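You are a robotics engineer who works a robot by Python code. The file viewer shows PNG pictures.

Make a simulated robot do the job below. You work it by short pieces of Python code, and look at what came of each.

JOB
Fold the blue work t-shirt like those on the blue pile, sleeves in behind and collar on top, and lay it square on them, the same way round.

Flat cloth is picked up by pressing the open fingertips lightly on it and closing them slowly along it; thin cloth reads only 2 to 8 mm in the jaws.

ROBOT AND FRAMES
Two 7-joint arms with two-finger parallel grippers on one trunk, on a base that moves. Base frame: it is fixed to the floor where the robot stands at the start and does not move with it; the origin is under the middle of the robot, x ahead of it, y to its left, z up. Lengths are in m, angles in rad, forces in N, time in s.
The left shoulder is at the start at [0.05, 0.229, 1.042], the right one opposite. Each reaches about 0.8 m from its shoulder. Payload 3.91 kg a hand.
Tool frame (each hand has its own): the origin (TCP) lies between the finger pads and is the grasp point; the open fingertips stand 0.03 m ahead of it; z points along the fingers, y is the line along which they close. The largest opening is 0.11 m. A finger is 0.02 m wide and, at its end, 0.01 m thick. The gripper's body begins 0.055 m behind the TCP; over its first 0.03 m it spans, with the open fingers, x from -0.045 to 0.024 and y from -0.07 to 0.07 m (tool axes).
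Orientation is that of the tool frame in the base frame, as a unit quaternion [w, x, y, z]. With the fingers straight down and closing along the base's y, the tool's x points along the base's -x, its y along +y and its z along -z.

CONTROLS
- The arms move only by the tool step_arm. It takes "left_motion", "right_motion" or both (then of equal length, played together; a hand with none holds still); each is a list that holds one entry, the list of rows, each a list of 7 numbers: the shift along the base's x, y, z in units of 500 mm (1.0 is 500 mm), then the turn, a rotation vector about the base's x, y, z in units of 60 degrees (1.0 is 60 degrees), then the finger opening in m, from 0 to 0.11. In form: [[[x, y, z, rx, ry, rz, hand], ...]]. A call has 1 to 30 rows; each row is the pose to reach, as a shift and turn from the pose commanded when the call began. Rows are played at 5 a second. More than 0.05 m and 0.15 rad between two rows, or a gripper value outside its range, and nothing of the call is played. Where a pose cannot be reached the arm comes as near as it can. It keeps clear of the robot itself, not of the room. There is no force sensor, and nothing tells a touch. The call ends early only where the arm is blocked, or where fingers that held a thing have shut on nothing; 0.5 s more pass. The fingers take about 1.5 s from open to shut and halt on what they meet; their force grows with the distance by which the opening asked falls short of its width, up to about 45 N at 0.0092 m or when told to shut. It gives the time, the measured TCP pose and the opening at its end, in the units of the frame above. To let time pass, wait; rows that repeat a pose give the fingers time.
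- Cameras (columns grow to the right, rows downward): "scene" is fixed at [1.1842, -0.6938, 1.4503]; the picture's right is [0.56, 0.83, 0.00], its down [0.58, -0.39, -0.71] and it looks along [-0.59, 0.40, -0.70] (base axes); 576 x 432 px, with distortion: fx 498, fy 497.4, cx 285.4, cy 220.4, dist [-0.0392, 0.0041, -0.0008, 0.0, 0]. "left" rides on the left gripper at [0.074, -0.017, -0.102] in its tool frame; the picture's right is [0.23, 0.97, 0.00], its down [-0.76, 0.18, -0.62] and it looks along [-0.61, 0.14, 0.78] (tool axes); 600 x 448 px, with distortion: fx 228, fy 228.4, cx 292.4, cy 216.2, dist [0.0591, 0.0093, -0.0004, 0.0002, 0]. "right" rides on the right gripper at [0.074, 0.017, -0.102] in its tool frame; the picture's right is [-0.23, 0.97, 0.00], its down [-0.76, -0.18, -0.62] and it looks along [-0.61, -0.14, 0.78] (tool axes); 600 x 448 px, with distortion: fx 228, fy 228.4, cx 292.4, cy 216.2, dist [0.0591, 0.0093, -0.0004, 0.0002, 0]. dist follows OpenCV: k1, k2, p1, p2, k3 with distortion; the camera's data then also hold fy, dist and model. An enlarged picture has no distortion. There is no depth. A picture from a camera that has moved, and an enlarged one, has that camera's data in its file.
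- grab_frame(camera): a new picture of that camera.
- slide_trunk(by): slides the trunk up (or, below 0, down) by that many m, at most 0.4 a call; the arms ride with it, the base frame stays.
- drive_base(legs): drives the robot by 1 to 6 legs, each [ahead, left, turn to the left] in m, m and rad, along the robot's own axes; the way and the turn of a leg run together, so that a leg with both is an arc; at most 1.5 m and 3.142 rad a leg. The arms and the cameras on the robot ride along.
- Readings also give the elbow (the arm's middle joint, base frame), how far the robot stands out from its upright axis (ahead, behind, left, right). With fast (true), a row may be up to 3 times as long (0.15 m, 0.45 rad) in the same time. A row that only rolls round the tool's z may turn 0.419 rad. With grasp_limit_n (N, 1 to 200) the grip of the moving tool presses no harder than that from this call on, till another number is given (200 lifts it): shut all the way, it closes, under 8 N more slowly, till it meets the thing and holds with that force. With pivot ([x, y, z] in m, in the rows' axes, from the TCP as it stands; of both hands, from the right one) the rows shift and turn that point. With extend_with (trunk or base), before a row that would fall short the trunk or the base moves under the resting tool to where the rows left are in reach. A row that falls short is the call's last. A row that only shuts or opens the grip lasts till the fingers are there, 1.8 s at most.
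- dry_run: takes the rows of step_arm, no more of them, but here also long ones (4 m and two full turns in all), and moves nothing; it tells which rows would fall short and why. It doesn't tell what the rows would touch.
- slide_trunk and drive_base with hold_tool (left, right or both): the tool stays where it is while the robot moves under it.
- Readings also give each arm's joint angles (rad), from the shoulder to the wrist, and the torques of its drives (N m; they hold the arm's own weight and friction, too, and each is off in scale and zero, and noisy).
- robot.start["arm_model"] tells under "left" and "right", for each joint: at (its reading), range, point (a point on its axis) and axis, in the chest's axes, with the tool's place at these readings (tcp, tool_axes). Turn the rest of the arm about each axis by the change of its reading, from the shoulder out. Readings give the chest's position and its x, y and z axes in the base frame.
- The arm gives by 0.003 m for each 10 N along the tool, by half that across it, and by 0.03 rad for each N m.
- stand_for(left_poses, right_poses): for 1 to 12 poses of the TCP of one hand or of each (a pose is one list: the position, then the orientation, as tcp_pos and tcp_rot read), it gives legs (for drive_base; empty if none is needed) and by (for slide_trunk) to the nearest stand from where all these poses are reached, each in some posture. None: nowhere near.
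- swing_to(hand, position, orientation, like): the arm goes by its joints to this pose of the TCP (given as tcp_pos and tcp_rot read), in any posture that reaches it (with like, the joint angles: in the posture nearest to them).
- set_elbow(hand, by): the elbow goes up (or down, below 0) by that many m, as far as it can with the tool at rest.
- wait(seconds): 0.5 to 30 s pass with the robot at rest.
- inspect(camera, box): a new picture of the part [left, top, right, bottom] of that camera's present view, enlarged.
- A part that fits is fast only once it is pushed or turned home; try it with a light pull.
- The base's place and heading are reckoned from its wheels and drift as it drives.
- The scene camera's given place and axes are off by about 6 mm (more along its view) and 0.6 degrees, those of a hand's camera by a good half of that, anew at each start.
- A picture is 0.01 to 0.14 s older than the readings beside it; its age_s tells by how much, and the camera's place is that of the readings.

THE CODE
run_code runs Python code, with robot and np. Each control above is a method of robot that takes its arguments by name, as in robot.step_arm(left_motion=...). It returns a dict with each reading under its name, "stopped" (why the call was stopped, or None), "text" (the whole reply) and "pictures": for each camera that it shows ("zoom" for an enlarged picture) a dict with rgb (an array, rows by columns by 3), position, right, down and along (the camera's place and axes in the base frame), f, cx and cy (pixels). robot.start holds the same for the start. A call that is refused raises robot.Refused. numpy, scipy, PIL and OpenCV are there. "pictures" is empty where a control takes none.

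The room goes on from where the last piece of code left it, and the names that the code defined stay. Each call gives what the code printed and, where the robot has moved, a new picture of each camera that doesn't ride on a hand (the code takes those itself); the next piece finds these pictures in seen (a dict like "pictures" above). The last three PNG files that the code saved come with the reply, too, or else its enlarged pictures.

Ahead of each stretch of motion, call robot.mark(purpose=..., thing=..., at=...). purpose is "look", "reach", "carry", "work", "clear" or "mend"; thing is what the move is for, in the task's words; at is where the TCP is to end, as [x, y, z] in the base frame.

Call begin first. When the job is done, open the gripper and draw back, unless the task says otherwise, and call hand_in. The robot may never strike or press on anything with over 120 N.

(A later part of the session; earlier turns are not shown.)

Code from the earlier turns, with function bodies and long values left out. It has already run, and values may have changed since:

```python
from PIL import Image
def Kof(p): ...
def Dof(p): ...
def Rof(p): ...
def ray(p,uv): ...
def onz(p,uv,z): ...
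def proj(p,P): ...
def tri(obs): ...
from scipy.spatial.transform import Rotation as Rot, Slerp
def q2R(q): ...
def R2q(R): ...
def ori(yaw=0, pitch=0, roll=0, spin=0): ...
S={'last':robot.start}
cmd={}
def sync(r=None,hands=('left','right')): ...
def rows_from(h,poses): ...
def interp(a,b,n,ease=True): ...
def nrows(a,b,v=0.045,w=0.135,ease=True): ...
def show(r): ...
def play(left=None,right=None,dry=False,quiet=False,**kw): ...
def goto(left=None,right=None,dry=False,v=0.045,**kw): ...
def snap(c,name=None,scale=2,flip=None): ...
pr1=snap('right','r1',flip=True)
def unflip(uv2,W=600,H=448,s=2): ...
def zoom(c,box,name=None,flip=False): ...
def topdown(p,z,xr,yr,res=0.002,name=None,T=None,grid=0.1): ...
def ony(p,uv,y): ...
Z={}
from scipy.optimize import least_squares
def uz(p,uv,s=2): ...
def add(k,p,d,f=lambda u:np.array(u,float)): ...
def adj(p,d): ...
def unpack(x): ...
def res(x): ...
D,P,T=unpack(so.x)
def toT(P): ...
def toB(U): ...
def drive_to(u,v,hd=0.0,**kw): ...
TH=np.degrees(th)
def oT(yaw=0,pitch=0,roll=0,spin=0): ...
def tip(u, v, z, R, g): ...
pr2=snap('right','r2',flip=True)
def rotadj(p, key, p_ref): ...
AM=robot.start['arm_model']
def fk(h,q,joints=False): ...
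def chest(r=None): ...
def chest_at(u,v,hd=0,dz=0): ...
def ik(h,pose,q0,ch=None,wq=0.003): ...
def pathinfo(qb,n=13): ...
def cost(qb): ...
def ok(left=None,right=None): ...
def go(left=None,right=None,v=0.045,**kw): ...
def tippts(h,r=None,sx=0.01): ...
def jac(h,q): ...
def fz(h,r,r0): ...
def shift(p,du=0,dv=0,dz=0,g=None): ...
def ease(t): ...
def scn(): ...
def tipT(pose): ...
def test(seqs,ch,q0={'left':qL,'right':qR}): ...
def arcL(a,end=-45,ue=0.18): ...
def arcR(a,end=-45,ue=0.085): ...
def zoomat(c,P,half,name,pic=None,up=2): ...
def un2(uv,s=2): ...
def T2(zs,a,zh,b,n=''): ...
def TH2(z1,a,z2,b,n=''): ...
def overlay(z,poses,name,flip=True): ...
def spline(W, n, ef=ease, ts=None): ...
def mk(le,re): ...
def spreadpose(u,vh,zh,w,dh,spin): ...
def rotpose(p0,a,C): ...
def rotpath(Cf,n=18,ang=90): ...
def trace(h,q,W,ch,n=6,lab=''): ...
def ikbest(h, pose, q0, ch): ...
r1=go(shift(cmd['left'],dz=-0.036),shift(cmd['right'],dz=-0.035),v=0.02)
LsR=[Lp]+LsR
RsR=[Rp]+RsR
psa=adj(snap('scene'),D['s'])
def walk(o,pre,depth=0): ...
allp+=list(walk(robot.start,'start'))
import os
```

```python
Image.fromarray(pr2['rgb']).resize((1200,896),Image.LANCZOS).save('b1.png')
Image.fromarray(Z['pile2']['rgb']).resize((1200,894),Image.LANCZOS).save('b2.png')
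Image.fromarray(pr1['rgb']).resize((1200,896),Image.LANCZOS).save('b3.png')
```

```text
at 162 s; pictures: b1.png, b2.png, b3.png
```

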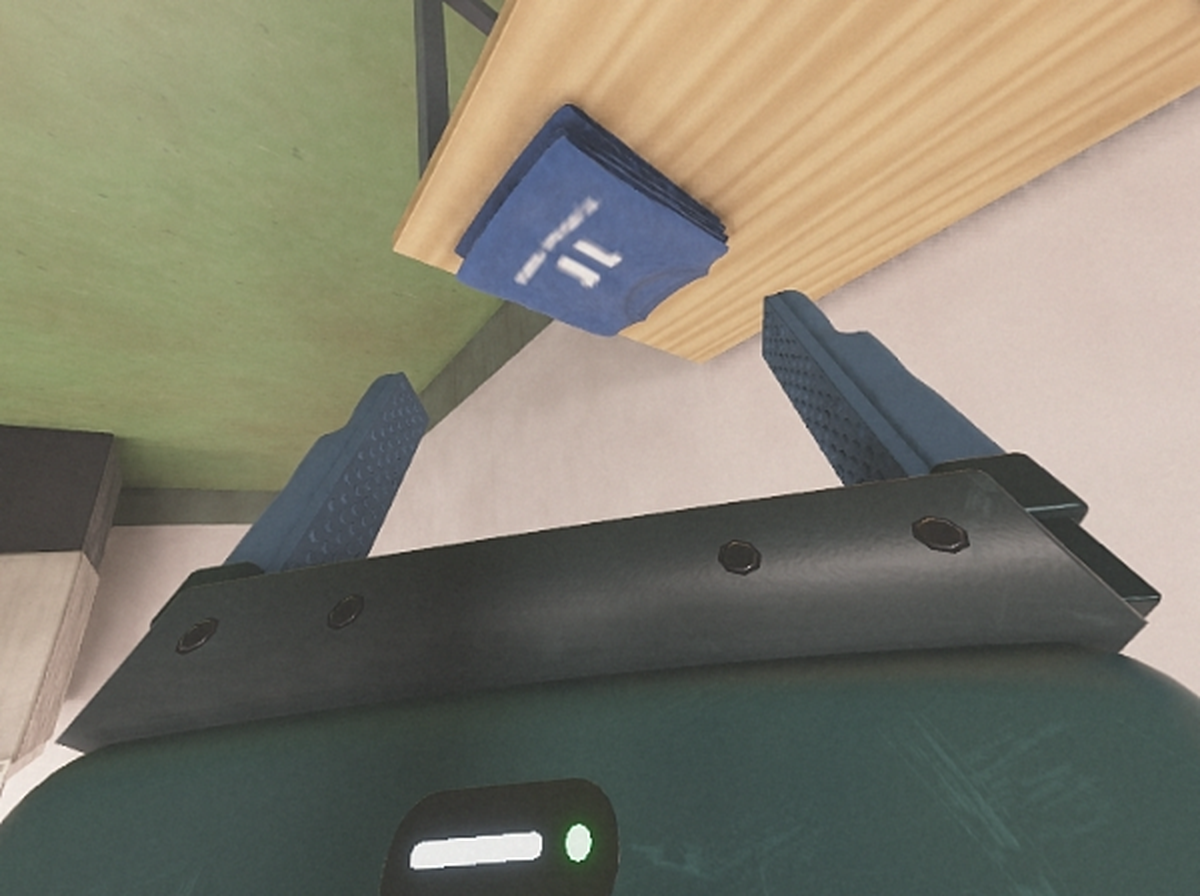

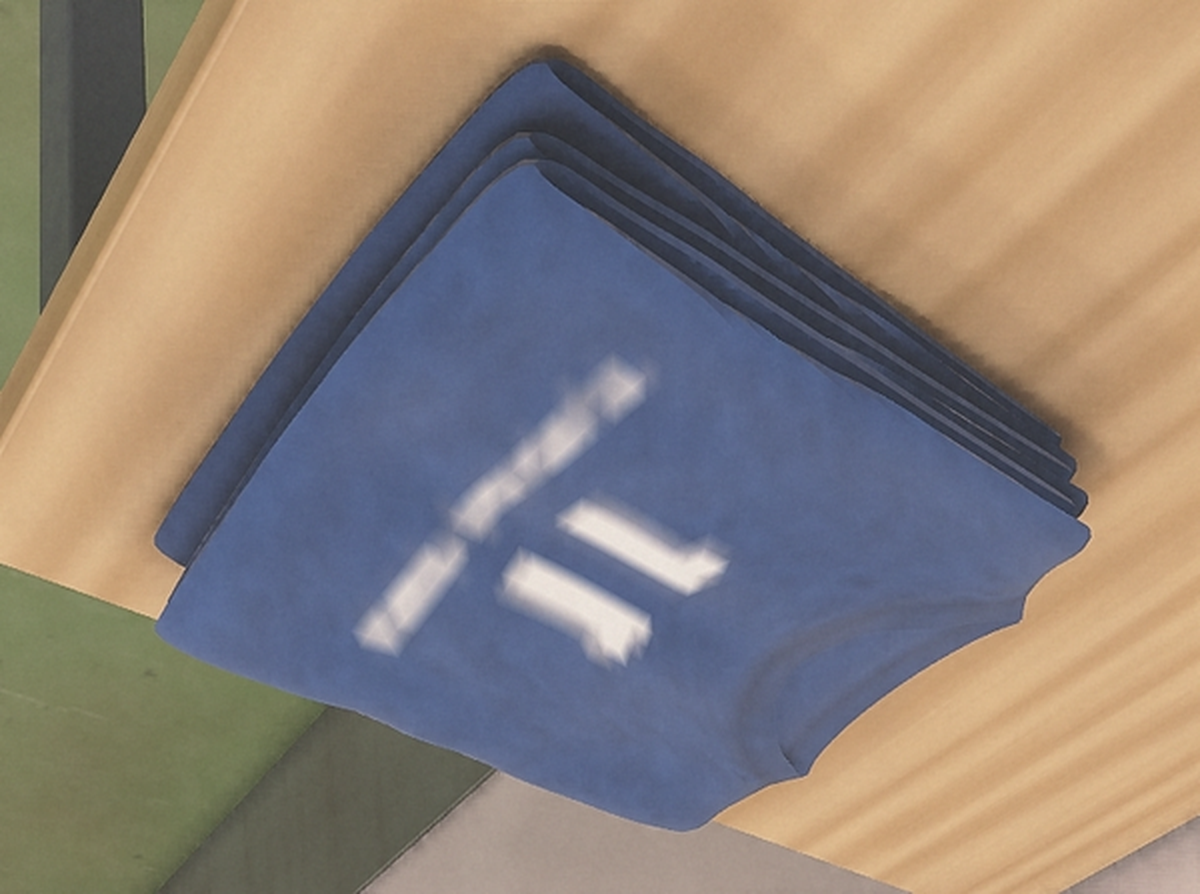

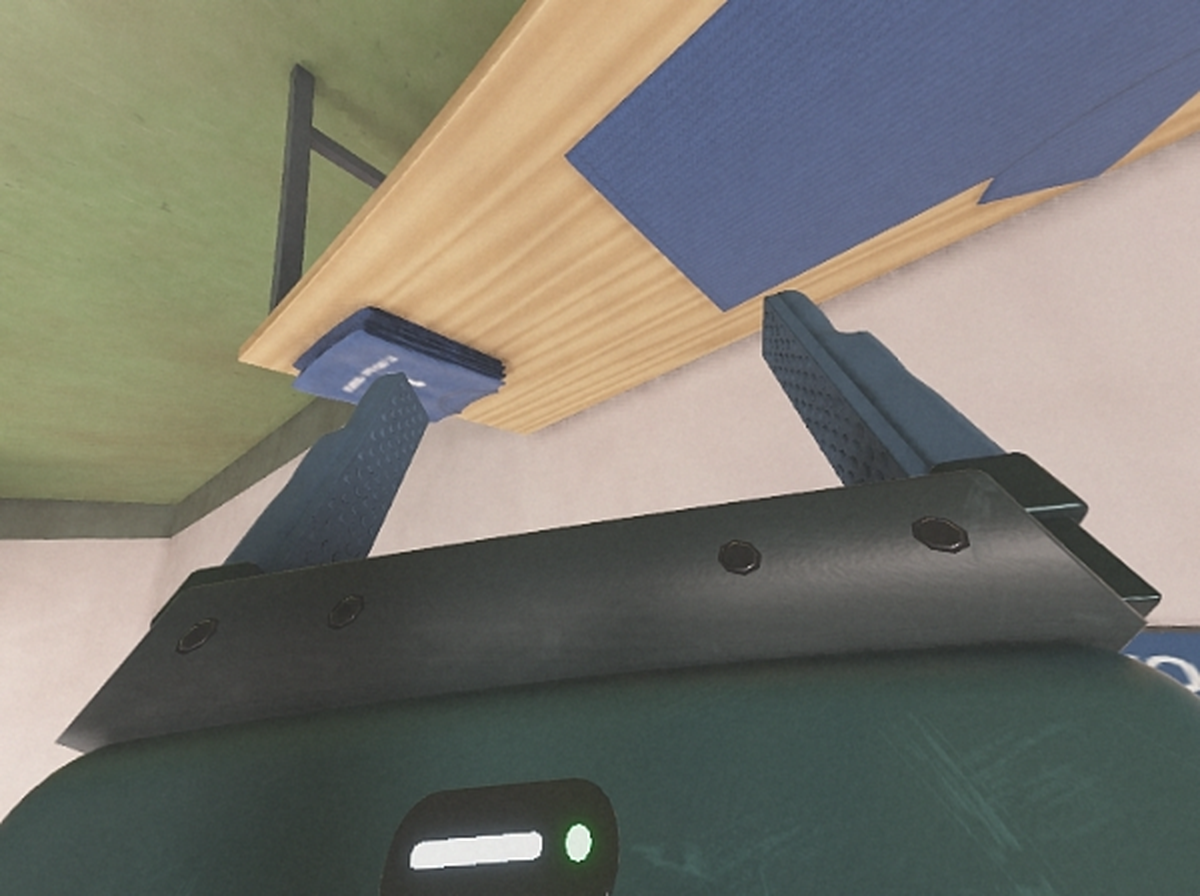

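```python
qLn=np.array(S['last']['left_joint angles']); qRn=np.array(S['last']['right_joint angles'])
rg=np.array(AM['left']['range'])
def sideW(h,u,dv,z,t,tilt,phi,vc,g=0):
    s=1 if h=='right' else -1
    return [u,vc-s*dv,z,s*t,90-tilt,0,-s*(90+phi),g]
def traceb(h,q,W,ch,n=5,lab=''):
    W=np.array(W,float)
    for k in range(len(W)-1):
        worst=0; mm=9
        for i in range(1,n+1):
            w=W[k]+(W[k+1]-W[k])*i/n
            q,e=ikbest(h,tip(w[0],w[1],w[2],oT(*w[3:7]),0),q,ch); worst=max(worst,e)
        m=np.minimum(q-rg[:,0],rg[:,1]-q); el=toT(ch[0]+ch[1]@fk(h,q,True)[2][3])
        print('   ',h,lab,k+1,'err %.4f'%worst,q.round(2),'margin %.2f j%d'%(m.min(),m.argmin()+1),'elb',el.round(2))
    return q
for ub in (-0.36,-0.45):
  print('base',ub)
  for h,q in (('right',qRn),('left',qRn*np.array([1,1,1,1,1,1,1]))):
    vc=-0.435
    ch=chest_at(ub,vc,0,0)
    W=[sideW(h,ub+0.36,0.12,0.88,0,90,0,vc),sideW(h,-0.04,0.20,0.86,40,45,0,vc),sideW(h,-0.03,0.17,0.81,78,8,0,vc),sideW(h,-0.02,0.09,0.805,78,8,0,vc),
       sideW(h,0.03,0.09,0.95,82,10,45,vc),sideW(h,0.10,0.09,1.20,90,10,90,vc)]
    q=traceb(h,q,W,ch,lab='pick')
    vc=-1.527; ch=chest_at(-0.22,vc,0,0)
    W=[sideW(h,0.10+(-0.22-ub),0.09,1.20,90,10,90,vc),sideW(h,0.10,0.09,1.15,90,10,90,vc),sideW(h,0.28,0.09,1.03,93,10,135,vc),sideW(h,0.38,0.09,0.872,96,10,175,vc),sideW(h,0.38,0.17,0.89,96,10,175,vc)]
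    q=traceb(h,q,W,ch,lab='lay')
```

```text
base -0.36
    right pick 1 err 0.0451 [-0.04  2.09 -0.32  2.5  -1.23  0.19 -1.75] margin 0.01 j4 elb [-0.28 -0.94  1.19]
    right pick 2 err 0.0650 [ 2.1   1.76 -2.56  2.32 -0.69  0.59 -2.99] margin 0.01 j3 elb [-0.34 -0.97  1.  ]
    right pick 3 err 0.0698 [-0.2   0.22  0.14  2.14 -1.52  1.42 -2.73] margin 0.27 j7 elb [-0.35 -0.74  0.74]
    right pick 4 err 0.0000 [ 0.3   0.43  0.03  2.16 -1.41  1.41 -1.45] margin 0.36 j4 elb [-0.21 -0.79  0.78]
    right pick 5 err 0.0000 [ 1.31  0.57 -0.38  1.56 -1.05  1.41 -0.46] margin 0.60 j6 elb [-0.05 -0.82  0.99]
    right lay 1 err 0.0000 [ 0.97  0.8  -0.17  2.18 -0.97  1.21 -0.22] margin 0.33 j4 elb [ 0.02 -1.98  0.93]
    right lay 2 err 0.0000 [ 0.97  0.62 -0.49  1.53 -0.99  1.36 -0.12] margin 0.65 j6 elb [ 0.05 -1.93  0.91]
    right lay 3 err 0.0000 [ 1.3   0.43 -1.41  0.63 -0.34  1.46 -0.25] margin 0.55 j6 elb [ 0.11 -1.87  0.97]
    right lay 4 err 0.0002 [ 1.42  0.47 -1.79  0.44  0.    1.67 -0.35] margin 0.33 j6 elb [ 0.11 -1.88  1.  ]
    left pick 1 err 0.0451 [ 0.01  2.02 -0.34  2.5  -1.35  0.27 -1.65] margin 0.01 j4 elb [-0.29  0.08  1.17]
    left pick 2 err 0.0651 [ 2.1   1.76 -2.56  2.32 -0.69  0.59 -2.99] margin 0.01 j3 elb [-0.34  0.1   1.  ]
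    left pick 3 err 0.0699 [-0.2   0.22  0.14  2.14 -1.52  1.42 -2.73] margin 0.27 j7 elb [-0.35 -0.13  0.74]
    left pick 4 err 0.0000 [ 0.3   0.43  0.03  2.16 -1.41  1.41 -1.45] margin 0.36 j4 elb [-0.21 -0.08  0.78]
    left pick 5 err 0.0000 [ 1.31  0.57 -0.38  1.56 -1.05  1.41 -0.46] margin 0.60 j6 elb [-0.05 -0.05  0.99]
    left lay 1 err 0.0000 [ 0.97  0.79 -0.16  2.18 -0.97  1.21 -0.21] margin 0.33 j4 elb [ 0.02 -1.08  0.93]
    left lay 2 err 0.0000 [ 0.97  0.61 -0.48  1.53 -1.    1.36 -0.12] margin 0.65 j6 elb [ 0.05 -1.13  0.91]
    left lay 3 err 0.0000 [ 1.29  0.43 -1.41  0.63 -0.34  1.46 -0.25] margin 0.55 j6 elb [ 0.11 -1.19  0.97]
    left lay 4 err 0.0002 [ 1.42  0.47 -1.79  0.44  0.    1.67 -0.35] margin 0.33 j6 elb [ 0.11 -1.17  1.  ]
base -0.45
    right pick 1 err 0.0000 [ 1.78  1.45 -1.9   2.42 -1.93  0.73 -1.16] margin 0.09 j4 elb [-0.34 -0.97  1.05]
    right pick 2 err 0.0000 [ 0.06  0.4   0.18  1.8  -1.34  1.5  -2.79] margin 0.21 j7 elb [-0.36 -0.79  0.76]
    right pick 3 err 0.0000 [ 0.1   0.23  0.05  1.85 -1.54  1.42 -2.73] margin 0.27 j7 elb [-0.35 -0.74  0.74]
    right pick 4 err 0.0000 [ 0.54  0.41 -0.1   1.8  -1.41  1.41 -1.59] margin 0.60 j6 elb [-0.24 -0.79  0.81]
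    right pick 5 err 0.0000 [ 1.55  0.53 -0.73  1.09 -0.86  1.41 -0.8 ] margin 0.59 j6 elb [-0.13 -0.81  1.05]
    right lay 1 err 0.0000 [ 1.15  1.1  -0.49  2.18 -0.69  0.97 -0.47] margin 0.33 j4 elb [-0.03 -2.03  1.  ]
    right lay 2 err 0.0000 [ 1.15  0.79 -0.83  1.53 -0.72  1.19 -0.27] margin 0.82 j6 elb [ 0.04 -1.97  0.96]
    right lay 3 err 0.0000 [ 1.3   0.44 -1.42  0.63 -0.33  1.46 -0.25] margin 0.55 j6 elb [ 0.11 -1.87  0.97]
    right lay 4 err 0.0002 [ 1.42  0.47 -1.79  0.44  0.    1.67 -0.35] margin 0.33 j6 elb [ 0.11 -1.88  1.  ]
    left pick 1 err 0.0000 [ 1.79  1.45 -1.91  2.42 -1.93  0.72 -1.16] margin 0.09 j4 elb [-0.34  0.1   1.05]
    left pick 2 err 0.0000 [ 0.06  0.4   0.18  1.79 -1.34  1.5  -2.79] margin 0.21 j7 elb [-0.36 -0.08  0.76]
    left pick 3 err 0.0000 [ 0.1   0.23  0.05  1.85 -1.54  1.42 -2.73] margin 0.27 j7 elb [-0.35 -0.13  0.74]
    left pick 4 err 0.0000 [ 0.54  0.41 -0.1   1.8  -1.41  1.41 -1.59] margin 0.60 j6 elb [-0.24 -0.08  0.81]
    left pick 5 err 0.0000 [ 1.55  0.53 -0.73  1.09 -0.86  1.41 -0.8 ] margin 0.59 j6 elb [-0.13 -0.06  1.05]
    left lay 1 err 0.0000 [ 1.15  1.1  -0.49  2.18 -0.7   0.97 -0.46] margin 0.33 j4 elb [-0.03 -1.03  1.  ]
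    left lay 2 err 0.0000 [ 1.14  0.79 -0.83  1.53 -0.72  1.19 -0.27] margin 0.82 j6 elb [ 0.04 -1.09  0.96]
    left lay 3 err 0.0000 [ 1.3   0.44 -1.42  0.63 -0.33  1.46 -0.25] margin 0.55 j6 elb [ 0.11 -1.19  0.97]
    left lay 4 err 0.0002 [ 1.42  0.47 -1.79  0.44  0.    1.67 -0.35] margin 0.33 j6 elb [ 0.11 -1.17  1.  ]
at 162 s; pictures: none, as the robot has not moved
```

```python
def family(h,pose,ch,q0,angs=range(0,130,15)):
    c,Rc=ch; p=Rc.T@(pose[0]-c); Rt=Rc.T@pose[1].as_matrix(); s=-1 if h=='right' else 1
    q=np.array(q0,float)
    for a in angs:
        def f(q):
            tp,b,pts=fk(h,q,True); sh,el,wr=pts[1],pts[3],pts[5]
            n=(wr-sh)/np.linalg.norm(wr-sh); e=el-sh; e=e-n*(e@n); e/=np.linalg.norm(e)
            d=np.array([0,0,-1.]); d=d-n*(d@n); d/=np.linalg.norm(d); o=np.cross(n,d); o*=np.sign(o[1]*s)
            return np.r_[tp-p,0.2*Rot.from_matrix(b@Rt.T).as_rotvec(),0.1*(np.arctan2(e@o,e@d)-np.radians(a))]
        r=least_squares(f,q); q=r.x; m=np.minimum(q-rg[:,0],rg[:,1]-q)
        print('   sw',a,'err %.4f'%np.linalg.norm(r.fun),q.round(2),'margin %.2f j%d'%(m.min(),m.argmin()+1),toT(c+Rc@fk(h,q,True)[2][3]).round(2))
def sideP(h,u,dv,z,t,tilt,phi,vc,g):
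    w=sideW(h,u,dv,z,t,tilt,phi,vc,g); return tip(w[0],w[1],w[2],oT(*w[3:7]),g)
for ub,dz,t,tilt in ((-0.45,0,78,8),(-0.52,0,78,8),(-0.45,-0.12,78,8),(-0.45,0,78,20),(-0.45,0,65,15)):
    print(ub,dz,t,tilt)
    family('right',sideP('right',-0.02,0.09,0.805,t,tilt,0,-0.435,0),chest_at(ub,-0.435,0,dz),[0.1,0.23,0.05,1.85,-1.54,1.42,-2.73],range(0,130,20))
print('lay')
family('right',sideP('right',0.38,0.09,0.872,96,10,175,-1.527,0),chest_at(-0.22,-1.527,0,0),[1.0,0.2,0.05,0.6,-1.54,1.42,-0.25],range(0,150,20))
```

```text
-0.45 0 78 8
   sw 0 err 0.0000 [ 0.12  0.03  0.22  1.85 -1.7   1.63 -2.74] margin 0.26 j7 [-0.34 -0.68  0.74]
   sw 20 err 0.0000 [ 0.09  0.3   0.    1.85 -1.49  1.35 -2.74] margin 0.26 j7 [-0.35 -0.76  0.75]
   sw 40 err 0.0000 [ 0.13  0.57 -0.23  1.85 -1.26  1.07 -2.79] margin 0.21 j7 [-0.35 -0.83  0.78]
   sw 60 err 0.0000 [ 0.26  0.83 -0.53  1.85 -0.97  0.82 -2.95] margin 0.05 j7 [-0.33 -0.88  0.84]
   sw 80 err 0.0000 [ 0.58  1.03 -1.    1.85 -0.52  0.63 -3.26] margin -0.26 j7 [-0.3  -0.92  0.9 ]
   sw 100 err 0.0000 [ 1.12  1.09 -1.7   1.85  0.09  0.56 -3.76] margin -0.75 j7 [-0.26 -0.93  0.97]
   sw 120 err 0.0000 [ 1.6   0.97 -2.33  1.85  0.67  0.67 -4.21] margin -1.21 j7 [-0.21 -0.91  1.03]
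-0.52 0 78 8
   sw 0 err 0.0000 [ 0.33  0.06  0.17  1.57 -1.71  1.59 -2.8 ] margin 0.20 j7 [-0.35 -0.69  0.76]
   sw 20 err 0.0000 [ 0.32  0.3  -0.08  1.57 -1.47  1.34 -2.8 ] margin 0.20 j7 [-0.36 -0.75  0.77]
   sw 40 err 0.0000 [ 0.38  0.54 -0.35  1.57 -1.2   1.1  -2.86] margin 0.14 j7 [-0.35 -0.82  0.8 ]
   sw 60 err 0.0000 [ 0.53  0.75 -0.7   1.57 -0.87  0.88 -3.01] margin -0.01 j7 [-0.34 -0.87  0.85]
   sw 80 err 0.0000 [ 0.82  0.89 -1.16  1.57 -0.44  0.73 -3.29] margin -0.29 j7 [-0.31 -0.89  0.9 ]
   sw 100 err 0.0000 [ 1.21  0.93 -1.72  1.57  0.1   0.69 -3.67] margin -0.67 j7 [-0.28 -0.9   0.97]
   sw 120 err 0.0000 [ 1.56  0.83 -2.24  1.57  0.61  0.77 -4.02] margin -1.02 j7 [-0.25 -0.88  1.03]
-0.45 -0.12 78 8
   sw 0 err 0.0000 [ 0.32  0.07  0.21  2.04 -1.66  1.68 -2.35] margin 0.33 j6 [-0.28 -0.69  0.63]
   sw 20 err 0.0000 [ 0.29  0.36  0.02  2.04 -1.49  1.38 -2.35] margin 0.47 j4 [-0.3  -0.77  0.65]
   sw 40 err 0.0000 [ 0.31  0.65 -0.18  2.04 -1.29  1.08 -2.41] margin 0.47 j4 [-0.3  -0.85  0.69]
   sw 60 err 0.0000 [ 0.45  0.93 -0.47  2.04 -1.02  0.8  -2.55] margin 0.45 j7 [-0.3  -0.91  0.76]
   sw 80 err 0.0000 [ 0.84  1.15 -1.    2.04 -0.59  0.58 -2.88] margin 0.12 j7 [-0.29 -0.94  0.83]
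   sw 100 err 0.0000 [ 1.6   1.19 -1.89  2.04  0.08  0.5  -3.45] margin -0.45 j7 [-0.27 -0.94  0.92]
   sw 120 err 0.0000 [ 2.11  1.01 -2.55  2.04  0.7   0.62 -3.98] margin -0.98 j7 [-0.24 -0.92  1.  ]
-0.45 0 78 20
   sw 0 err 0.0000 [ 0.18  0.03  0.18  1.94 -1.88  1.73 -2.61] margin 0.28 j6 [-0.32 -0.68  0.74]
   sw 20 err 0.0000 [ 0.16  0.32 -0.02  1.94 -1.69  1.45 -2.55] margin 0.45 j7 [-0.33 -0.76  0.75]
   sw 40 err 0.0000 [ 0.2   0.6  -0.24  1.94 -1.5   1.16 -2.54] margin 0.46 j7 [-0.33 -0.83  0.79]
   sw 60 err 0.0000 [ 0.34  0.86 -0.55  1.94 -1.27  0.87 -2.61] margin 0.40 j7 [-0.31 -0.89  0.85]
   sw 80 err 0.0000 [ 0.7   1.06 -1.04  1.94 -0.93  0.61 -2.8 ] margin 0.20 j7 [-0.29 -0.93  0.92]
   sw 100 err 0.0000 [ 1.3   1.11 -1.78  1.94 -0.32  0.43 -3.28] margin -0.28 j7 [-0.25 -0.93  1.  ]
   sw 120 err 0.0000 [ 1.78  0.96 -2.4   1.94  0.49  0.46 -3.96] margin -0.96 j7 [-0.21 -0.91  1.07]
-0.45 0 65 15
   sw 0 err 0.0000 [ 0.01  0.    0.18  2.07 -1.92  1.49 -2.58] margin 0.40 j2 [-0.38 -0.67  0.73]
   sw 20 err 0.0000 [-0.01  0.3  -0.    2.07 -1.77  1.19 -2.49] margin 0.44 j4 [-0.38 -0.75  0.74]
   sw 40 err 0.0000 [ 0.02  0.59 -0.2   2.07 -1.62  0.89 -2.45] margin 0.44 j4 [-0.38 -0.83  0.78]
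   sw 60 err 0.0000 [ 0.15  0.87 -0.48  2.07 -1.44  0.59 -2.47] margin 0.44 j4 [-0.35 -0.89  0.84]
   sw 80 err 0.0000 [ 0.5   1.1  -0.96  2.07 -1.06  0.3  -2.69] margin 0.31 j7 [-0.31 -0.93  0.91]
   sw 100 err 0.0000 [ 1.19  1.16 -1.77  2.07  0.41  0.17 -4.02] margin -1.01 j7 [-0.27 -0.94  0.98]
   sw 120 err 0.0000 [ 1.73  1.   -2.44  2.07  1.27  0.42 -4.73] margin -1.73 j7 [-0.22 -0.92  1.05]
lay
   sw 0 err 0.0000 [ 1.03  0.11  0.07  0.63 -1.73  1.82 -0.03] margin 0.19 j6 [ 0.1  -1.79  0.9 ]
   sw 20 err 0.0000 [ 1.05  0.22 -0.27  0.63 -1.4   1.71 -0.03] margin 0.30 j6 [ 0.1  -1.82  0.91]
   sw 40 err 0.0000 [ 1.09  0.31 -0.61  0.63 -1.07  1.61 -0.07] margin 0.40 j6 [ 0.1  -1.84  0.92]
   sw 60 err 0.0000 [ 1.17  0.39 -0.97  0.63 -0.73  1.52 -0.14] margin 0.48 j6 [ 0.1  -1.86  0.94]
   sw 80 err 0.0000 [ 1.28  0.43 -1.35  0.63 -0.4   1.46 -0.23] margin 0.54 j6 [ 0.11 -1.87  0.96]
   sw 100 err 0.0000 [ 1.39  0.43 -1.73  0.63 -0.05  1.44 -0.34] margin 0.57 j6 [ 0.11 -1.87  0.99]
   sw 120 err 0.0000 [ 1.5   0.4  -2.11  0.63  0.29  1.45 -0.45] margin 0.46 j3 [ 0.12 -1.86  1.01]
   sw 140 err 0.0000 [ 1.59  0.33 -2.47  0.63  0.64  1.5  -0.54] margin 0.10 j3 [ 0.13 -1.84  1.03]
at 162 s; pictures: none, as the robot has not moved
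```

```python
L1=interp(cmd['left'],shift(cmd['left'],du=-0.019),3); R1=interp(cmd['right'],shift(cmd['right'],du=-0.019),3)
a=tipT(L1[-1]); b=tipT(R1[-1]); print(a,b)
WL=[[*a,0,0,0,270,0.11],[a[0],a[1],0.85,0,0,0,268,0.11],[a[0]+0.03,a[1]+0.02,0.89,0,0,0,250,0.10],[a[0]+0.06,a[1]+0.04,0.90,0,0,0,225,0.09]]
WR=[[*b,0,0,0,-90,0.11],[b[0],b[1],0.85,0,0,0,-90,0.11],[b[0]+0.03,b[1]-0.02,0.89,0,0,0,-90,0.10],[b[0]+0.07,b[1]-0.05,0.90,0,0,0,-90,0.09]]
L2=spline(WL,10,ts=[0,0.3,0.62,1]); R2=spline(WR,10,ts=[0,0.3,0.62,1])
print(max((L2[i+1][1]*L2[i][1].inv()).magnitude() for i in range(9)))
if ok(L1+L2,R1+R2):
    robot.mark(purpose='work',thing='folded blue work t-shirt (slide its collar end over the table edge)',at=[float(x) for x in L1[-1][0]])
    play(L1,R1)
    robot.mark(purpose='clear',thing='folded blue work t-shirt',at=[float(x) for x in L2[-1][0]])
    play(L2,R2)
    z=zoomat('scene',[0.1,-0.44,0.80],130,'a_scene')
    pl=snap('left','a_left',flip=True); pr=snap('right','a_right',flip=True)
```

```text
[ 0.093  -0.337   0.8045] [ 0.093  -0.543   0.8055]
0.15241876720915232
left hand would fall short: row 1, 2, 3 (row 1: joint 3, 7 at its end (1 is at the shoulder); short by 0.006 m and 0.0 rad; another posture of the arm reaches the last pose; with extend_with the robot looks for a place from which the rows are in reach)
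at 162 s; pictures: scene
```

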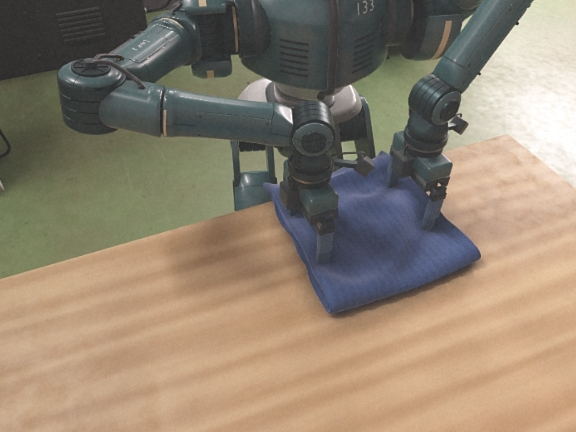

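```python
a0=tipT(cmd['left'])
for roll,sp in ((6,270),(-6,270),(0,267),(10,270),(-10,270)):
    L1=interp(cmd['left'],tip(a0[0]-0.019,a0[1],a0[2]+0.0005,oT(0,0,roll,sp),0.11),3)
    print(roll,sp,ok(L1,R1))
```

```text
6 270 True
left hand would fall short: row 1, 2, 3 (row 1: joint 3, 7 at its end (1 is at the shoulder); short by 0.007 m and 0.035 rad; another posture of the arm reaches the last pose; with extend_with the robot looks for a place from which the rows are in reach)
-6 270 False
0 267 True
10 270 True
left hand would fall short: row 1, 2, 3 (row 1: joint 3, 7 at its end (1 is at the shoulder); short by 0.007 m and 0.052 rad; another posture of the arm reaches the last pose; with extend_with the robot looks for a place from which the rows are in reach)
-10 270 False
at 162 s; pictures: scene
```

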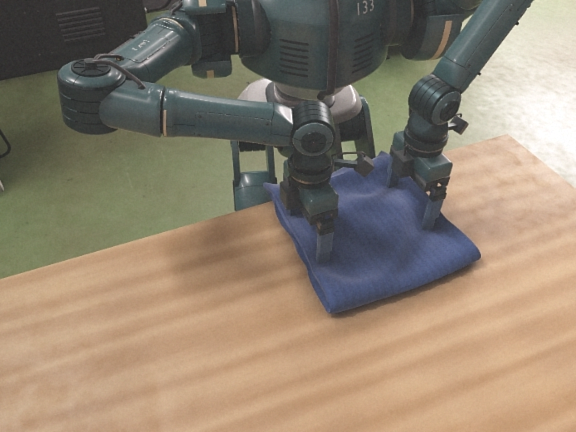

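```python
L1=interp(cmd['left'],tip(a0[0]-0.019,a0[1],a0[2]+0.0012,oT(0,0,7,270),0.11),3)
a=tipT(L1[-1]); b=tipT(R1[-1])
WL=[[*a,0,0,7,270,0.11],[a[0],a[1],0.85,0,0,7,267,0.11],[a[0]+0.03,a[1]+0.02,0.89,0,0,4,250,0.10],[a[0]+0.06,a[1]+0.04,0.90,0,0,0,228,0.09]]
WR=[[*b,0,0,0,-90,0.11],[b[0],b[1],0.85,0,0,0,-90,0.11],[b[0]+0.03,b[1]-0.02,0.89,0,0,0,-90,0.10],[b[0]+0.07,b[1]-0.05,0.90,0,0,0,-90,0.09]]
L2=spline(WL,10,ts=[0,0.3,0.62,1]); R2=spline(WR,10,ts=[0,0.3,0.62,1])
print(max((L2[i+1][1]*L2[i][1].inv()).magnitude() for i in range(9)))
if ok(L1+L2,R1+R2):
    robot.mark(purpose='work',thing='folded blue work t-shirt (slide its collar end over the table edge)',at=[float(x) for x in L1[-1][0]])
    play(L1,R1)
    robot.mark(purpose='clear',thing='folded blue work t-shirt',at=[float(x) for x in L2[-1][0]])
    play(L2,R2)
    z=zoomat('scene',[0.1,-0.44,0.80],130,'a_scene')
    pl=snap('left','a_left',flip=True); pr=snap('right','a_right',flip=True)
```

```text
0.14189462171376988
stopped: None t 163.4 base [0.4029, -0.1013, -0.411] chest [0.4049, -0.1009, 1.0413]
  left [0.7408, -0.1298, 0.8376] [-0.037, 0.77, 0.636, 0.048] w 0.1085 err [0.0006 0.     0.0021] q [2.494, 0.042, -2.557, 2.21, -0.838, 0.646, 3.014] elb [0.7261, 0.0111, 1.2788]
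  right [0.7014, -0.3273, 0.837] [0.001, 0.773, 0.635, 0.001] w 0.1085 err [0.0005 0.001  0.0015] q [1.716, 0.583, -1.777, 2.087, -1.529, 1.4, -0.297] elb [0.543, -0.5791, 1.0759]
stopped: None t 165.9 base [0.4029, -0.1013, -0.411] chest [0.4048, -0.101, 1.0412]
  left [0.807, -0.0983, 0.9308] [0.0, 0.949, 0.316, 0.002] w 0.0895 err [-0.0005  0.0003  0.0008] q [2.37, 0.693, -2.215, 2.117, -1.086, 1.234, 2.192] elb [0.782, 0.1871, 1.2111]
  right [0.7596, -0.3906, 0.9294] [-0.001, 0.773, 0.635, 0.001] w 0.091 err [-0.0003  0.0003 -0.0006] q [1.834, 0.62, -1.655, 1.794, -1.346, 1.59, -0.618] elb [0.529, -0.5829, 1.1079]
at 166 s; pictures: scene, a_scene.png, a_left.png, a_right.png
```

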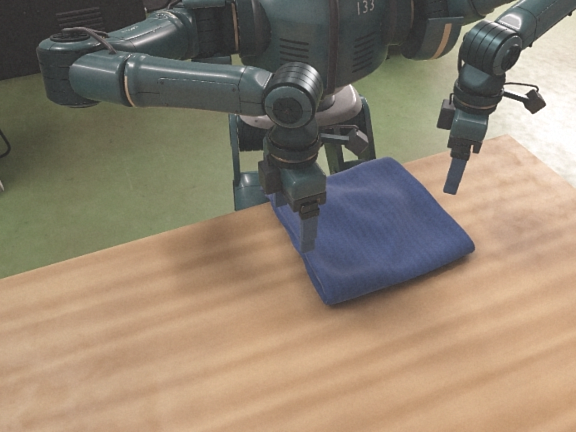

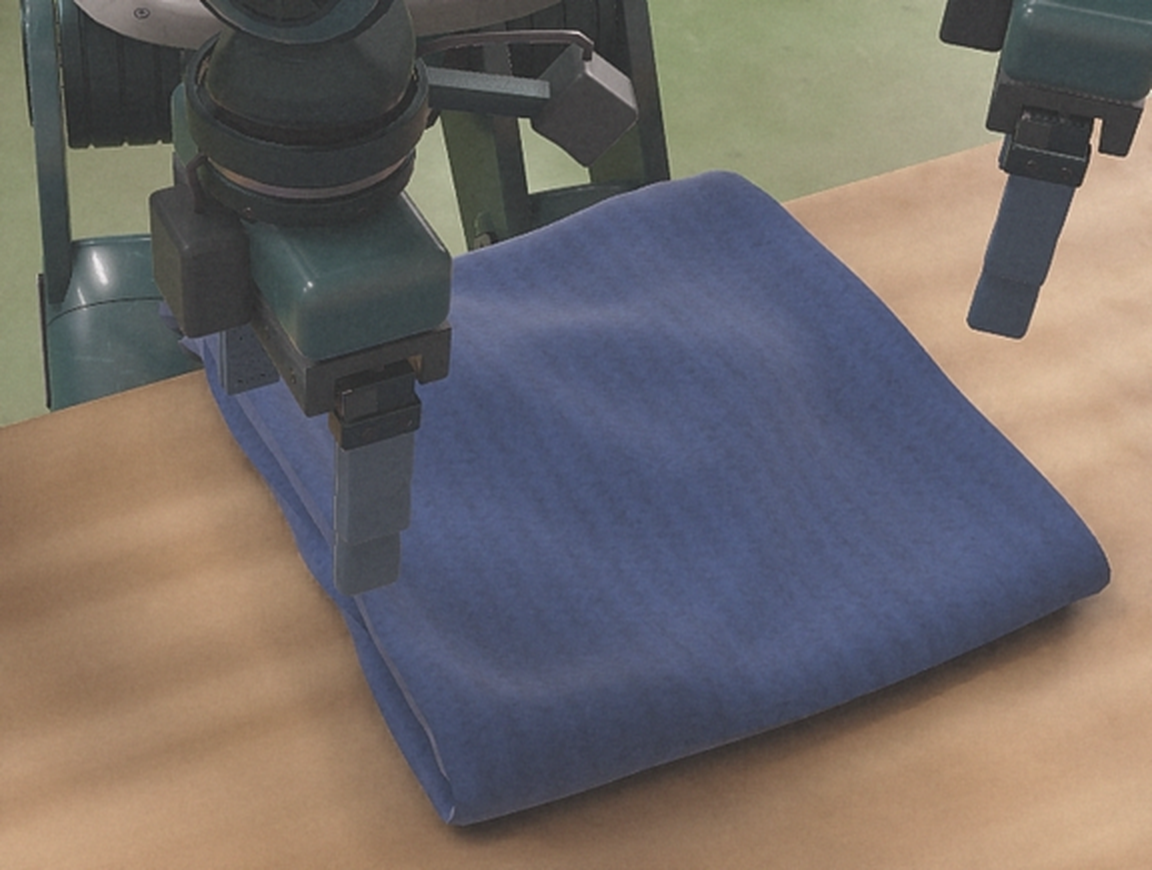

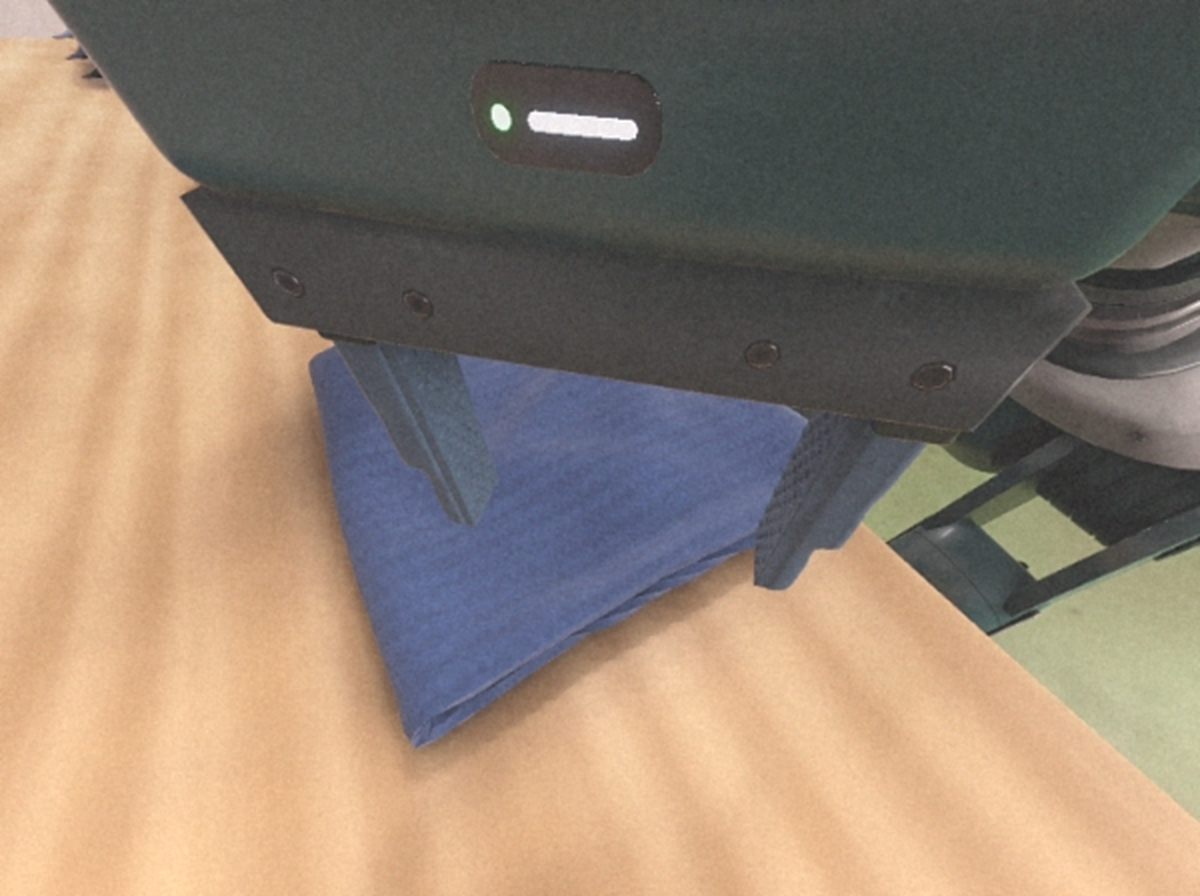

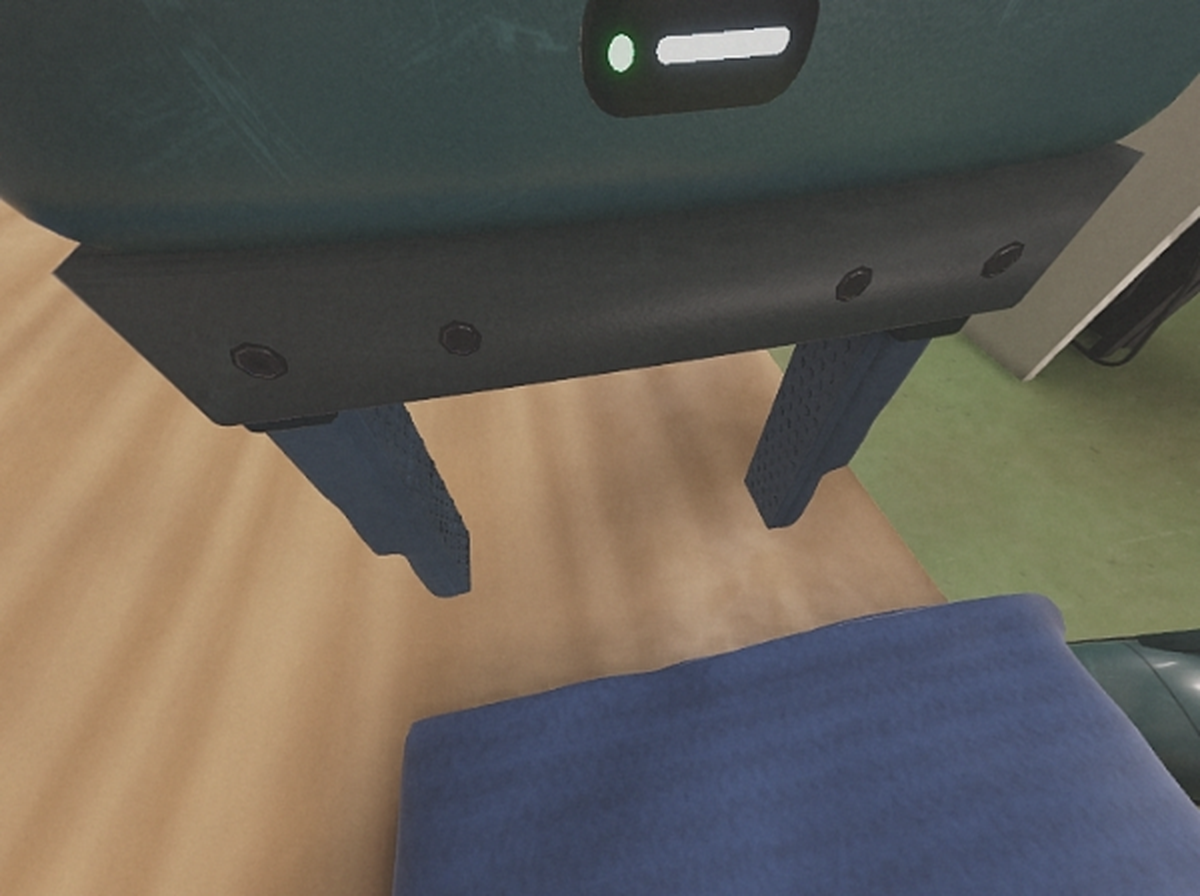

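```python
vc=-0.436
robot.mark(purpose='reach',thing='shoulder corners of the folded blue work t-shirt',at=[float(x) for x in sideP('left',-0.03,0.19,0.81,78,15,0,vc,0)[0]])
r=drive_to(-0.50,vc,0)
for h in ('left','right'): print(h,tipT(cmd[h]).round(3))
z=zoomat('scene',[0.05,-0.44,0.80],130,'a_scene')
pl=snap('left','a_left',flip=True); pr=snap('right','a_right',flip=True)
```

```text
stopped: None t 168.0 base [0.135, -0.1032, -0.18] chest [0.1336, -0.1055, 1.0412]
  left [0.525, -0.0118, 0.9301] [0.0, 0.906, 0.424, 0.001] w 0.0895 err [0. 0. 0.] q [2.368, 0.691, -2.217, 2.115, -1.082, 1.232, 2.194] elb [0.4371, 0.2599, 1.2111]
  right [0.5449, -0.3072, 0.9299] [0.0, 0.695, 0.719, 0.001] w 0.091 err [0. 0. 0.] q [1.836, 0.621, -1.655, 1.796, -1.344, 1.592, -0.616] elb [0.363, -0.547, 1.109]
base in T [-0.506 -0.432  0.   ] 0.88
left [-0.141 -0.267  0.9  ]
right [-0.064 -0.553  0.9  ]
at 168 s; pictures: scene, a_scene.png, a_left.png, a_right.png
```

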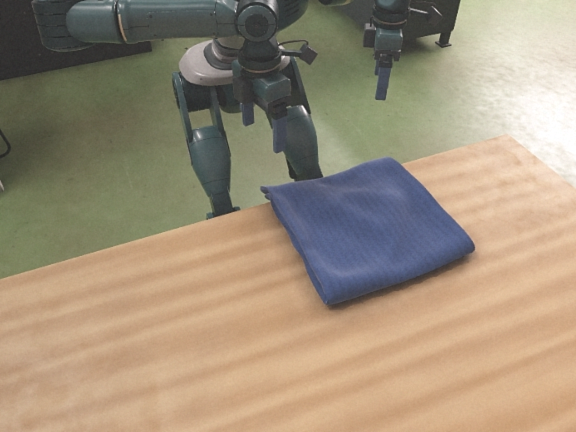

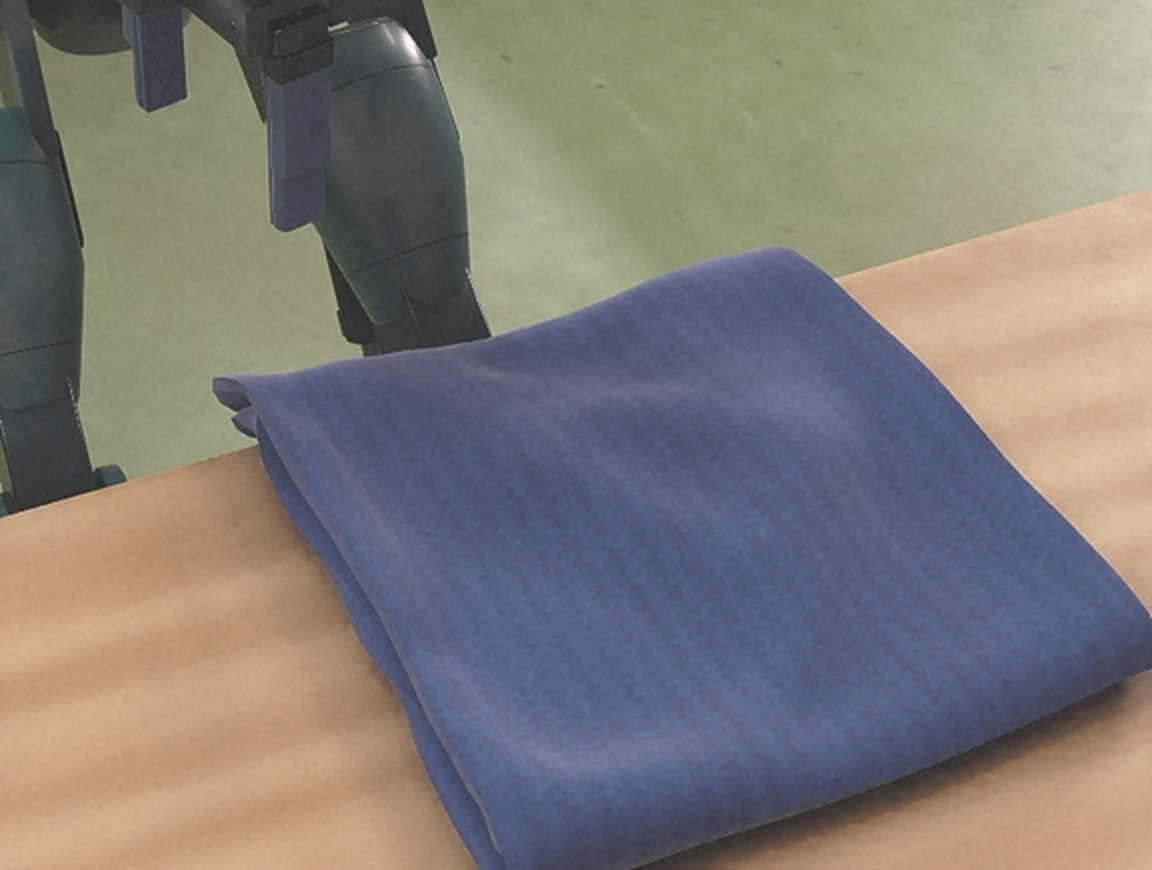

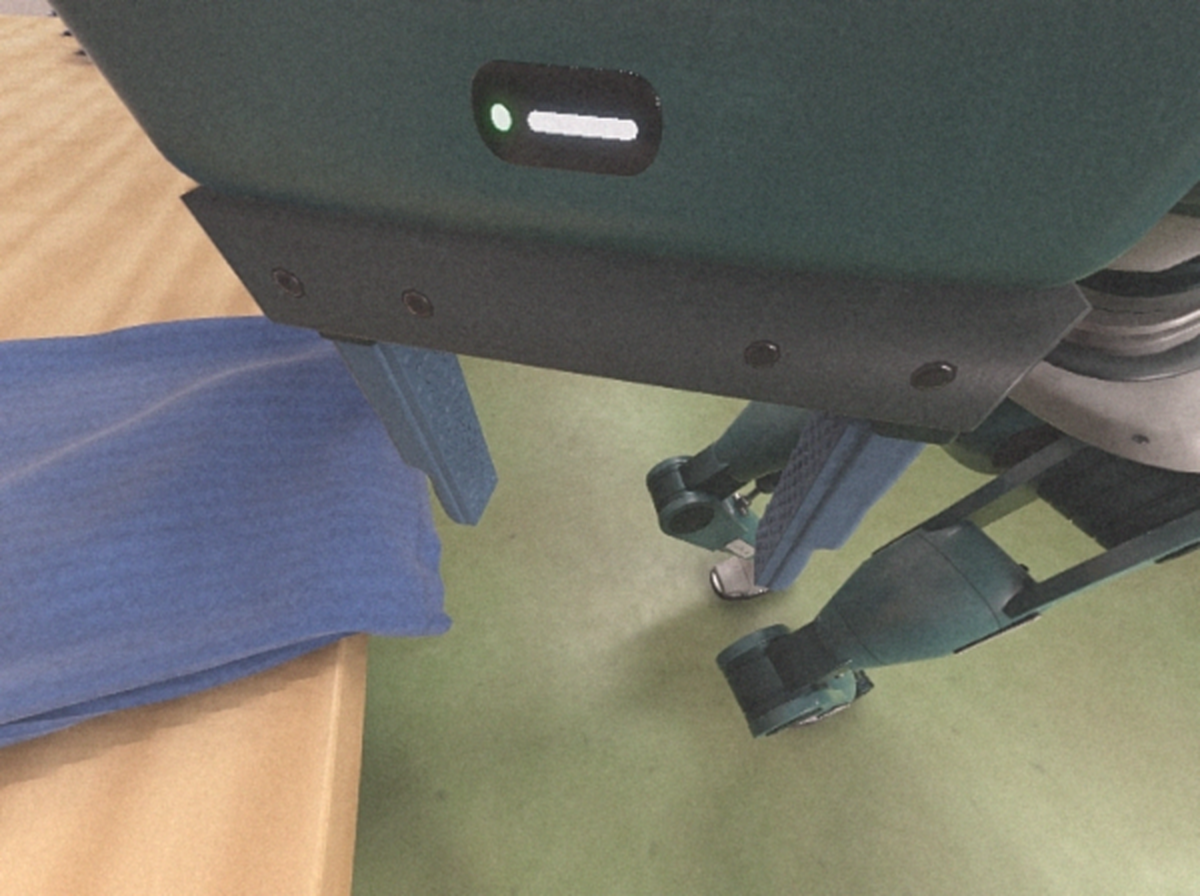

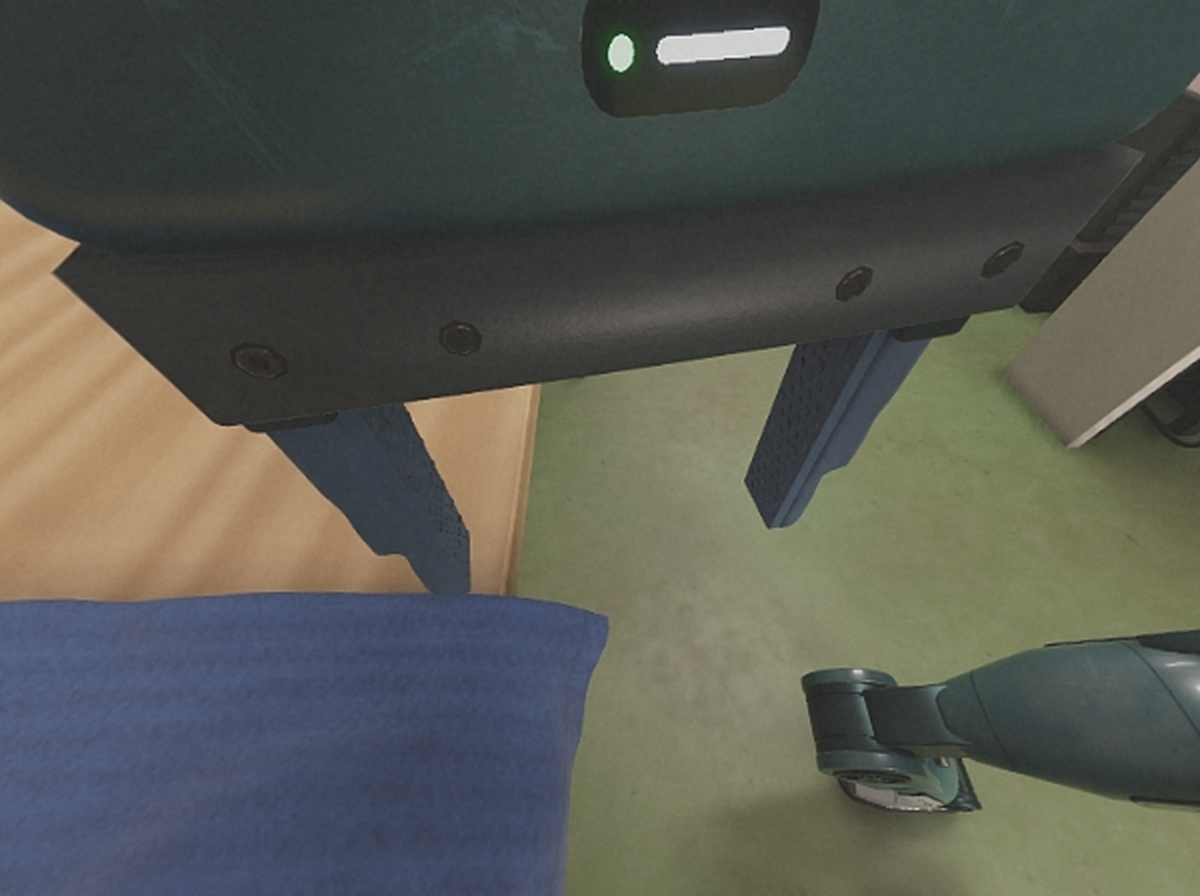

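```python
a=tipT(cmd['left']); b=tipT(cmd['right'])
spL=228+13.24; spR=-90+13.24
print((oT(0,0,0,spL)*cmd['left'][1].inv()).magnitude(),(oT(0,0,0,spR)*cmd['right'][1].inv()).magnitude())
WL=[[*a,0,0,0,spL,0.09],[-0.08,-0.255,0.90,-5,18,0,175,0.09],[-0.05,-0.235,0.87,-32,48,0,128,0.09],sideW('left',-0.05,0.21,0.80,72,15,0,vc,0.09)]
WR=[[*b,0,0,0,spR,0.09],[-0.04,-0.59,0.90,10,25,0,-84,0.09],[-0.04,-0.63,0.86,38,54,0,-90,0.09],sideW('right',-0.05,0.21,0.80,72,15,0,vc,0.09)]
Ls=spline(WL,24); Rs=spline(WR,24)
def steps(P,h):
    P=[cmd[h]]+P
    return round(max(np.linalg.norm(P[i+1][0]-P[i][0]) for i in range(len(P)-1)),3),round(max((P[i+1][1]*P[i][1].inv()).magnitude() for i in range(len(P)-1)),3)
print(steps(Ls,'left'),steps(Rs,'right'))
r=play(Ls,Rs,dry=True)
ch=chest()
trace('left',np.array(S['last']['left_joint angles']),WL,ch)
trace('right',np.array(S['last']['right_joint angles']),WR,ch)
```

```text
0.002740896296169804 0.0027262277880279566
(np.float64(0.011), 0.228) (np.float64(0.014), 0.116)
left hand would fall short: row 19 (row 19: joint 3, 7 at its end (1 is at the shoulder); short by 0.001 m and 0.454 rad; another posture of the arm reaches the last pose; with extend_with the robot looks for a place from which the rows are in reach)
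    left  1 err 0.0000 [ 2.31  0.79 -2.18  2.16 -1.46  1.14  1.07] margin 0.35 j4
    left  2 err 0.0000 [ 2.26  1.2  -2.44  2.33 -2.18  0.57 -0.05] margin 0.13 j3
    left  3 err 0.0007 [ 0.24  1.01 -0.41  1.71 -0.86  0.95 -2.99] margin 0.01 j7
    right  1 err 0.0000 [ 1.85  0.88 -1.68  2.13 -1.76  1.37 -0.55] margin 0.39 j4
    right  2 err 0.0000 [ 1.61  1.39 -1.81  2.29 -2.13  0.53 -1.04] margin 0.22 j4
    right  3 err 0.0005 [ 0.14  1.01 -0.3   1.73 -0.86  0.97 -2.99] margin 0.01 j7
at 168 s; pictures: scene
```

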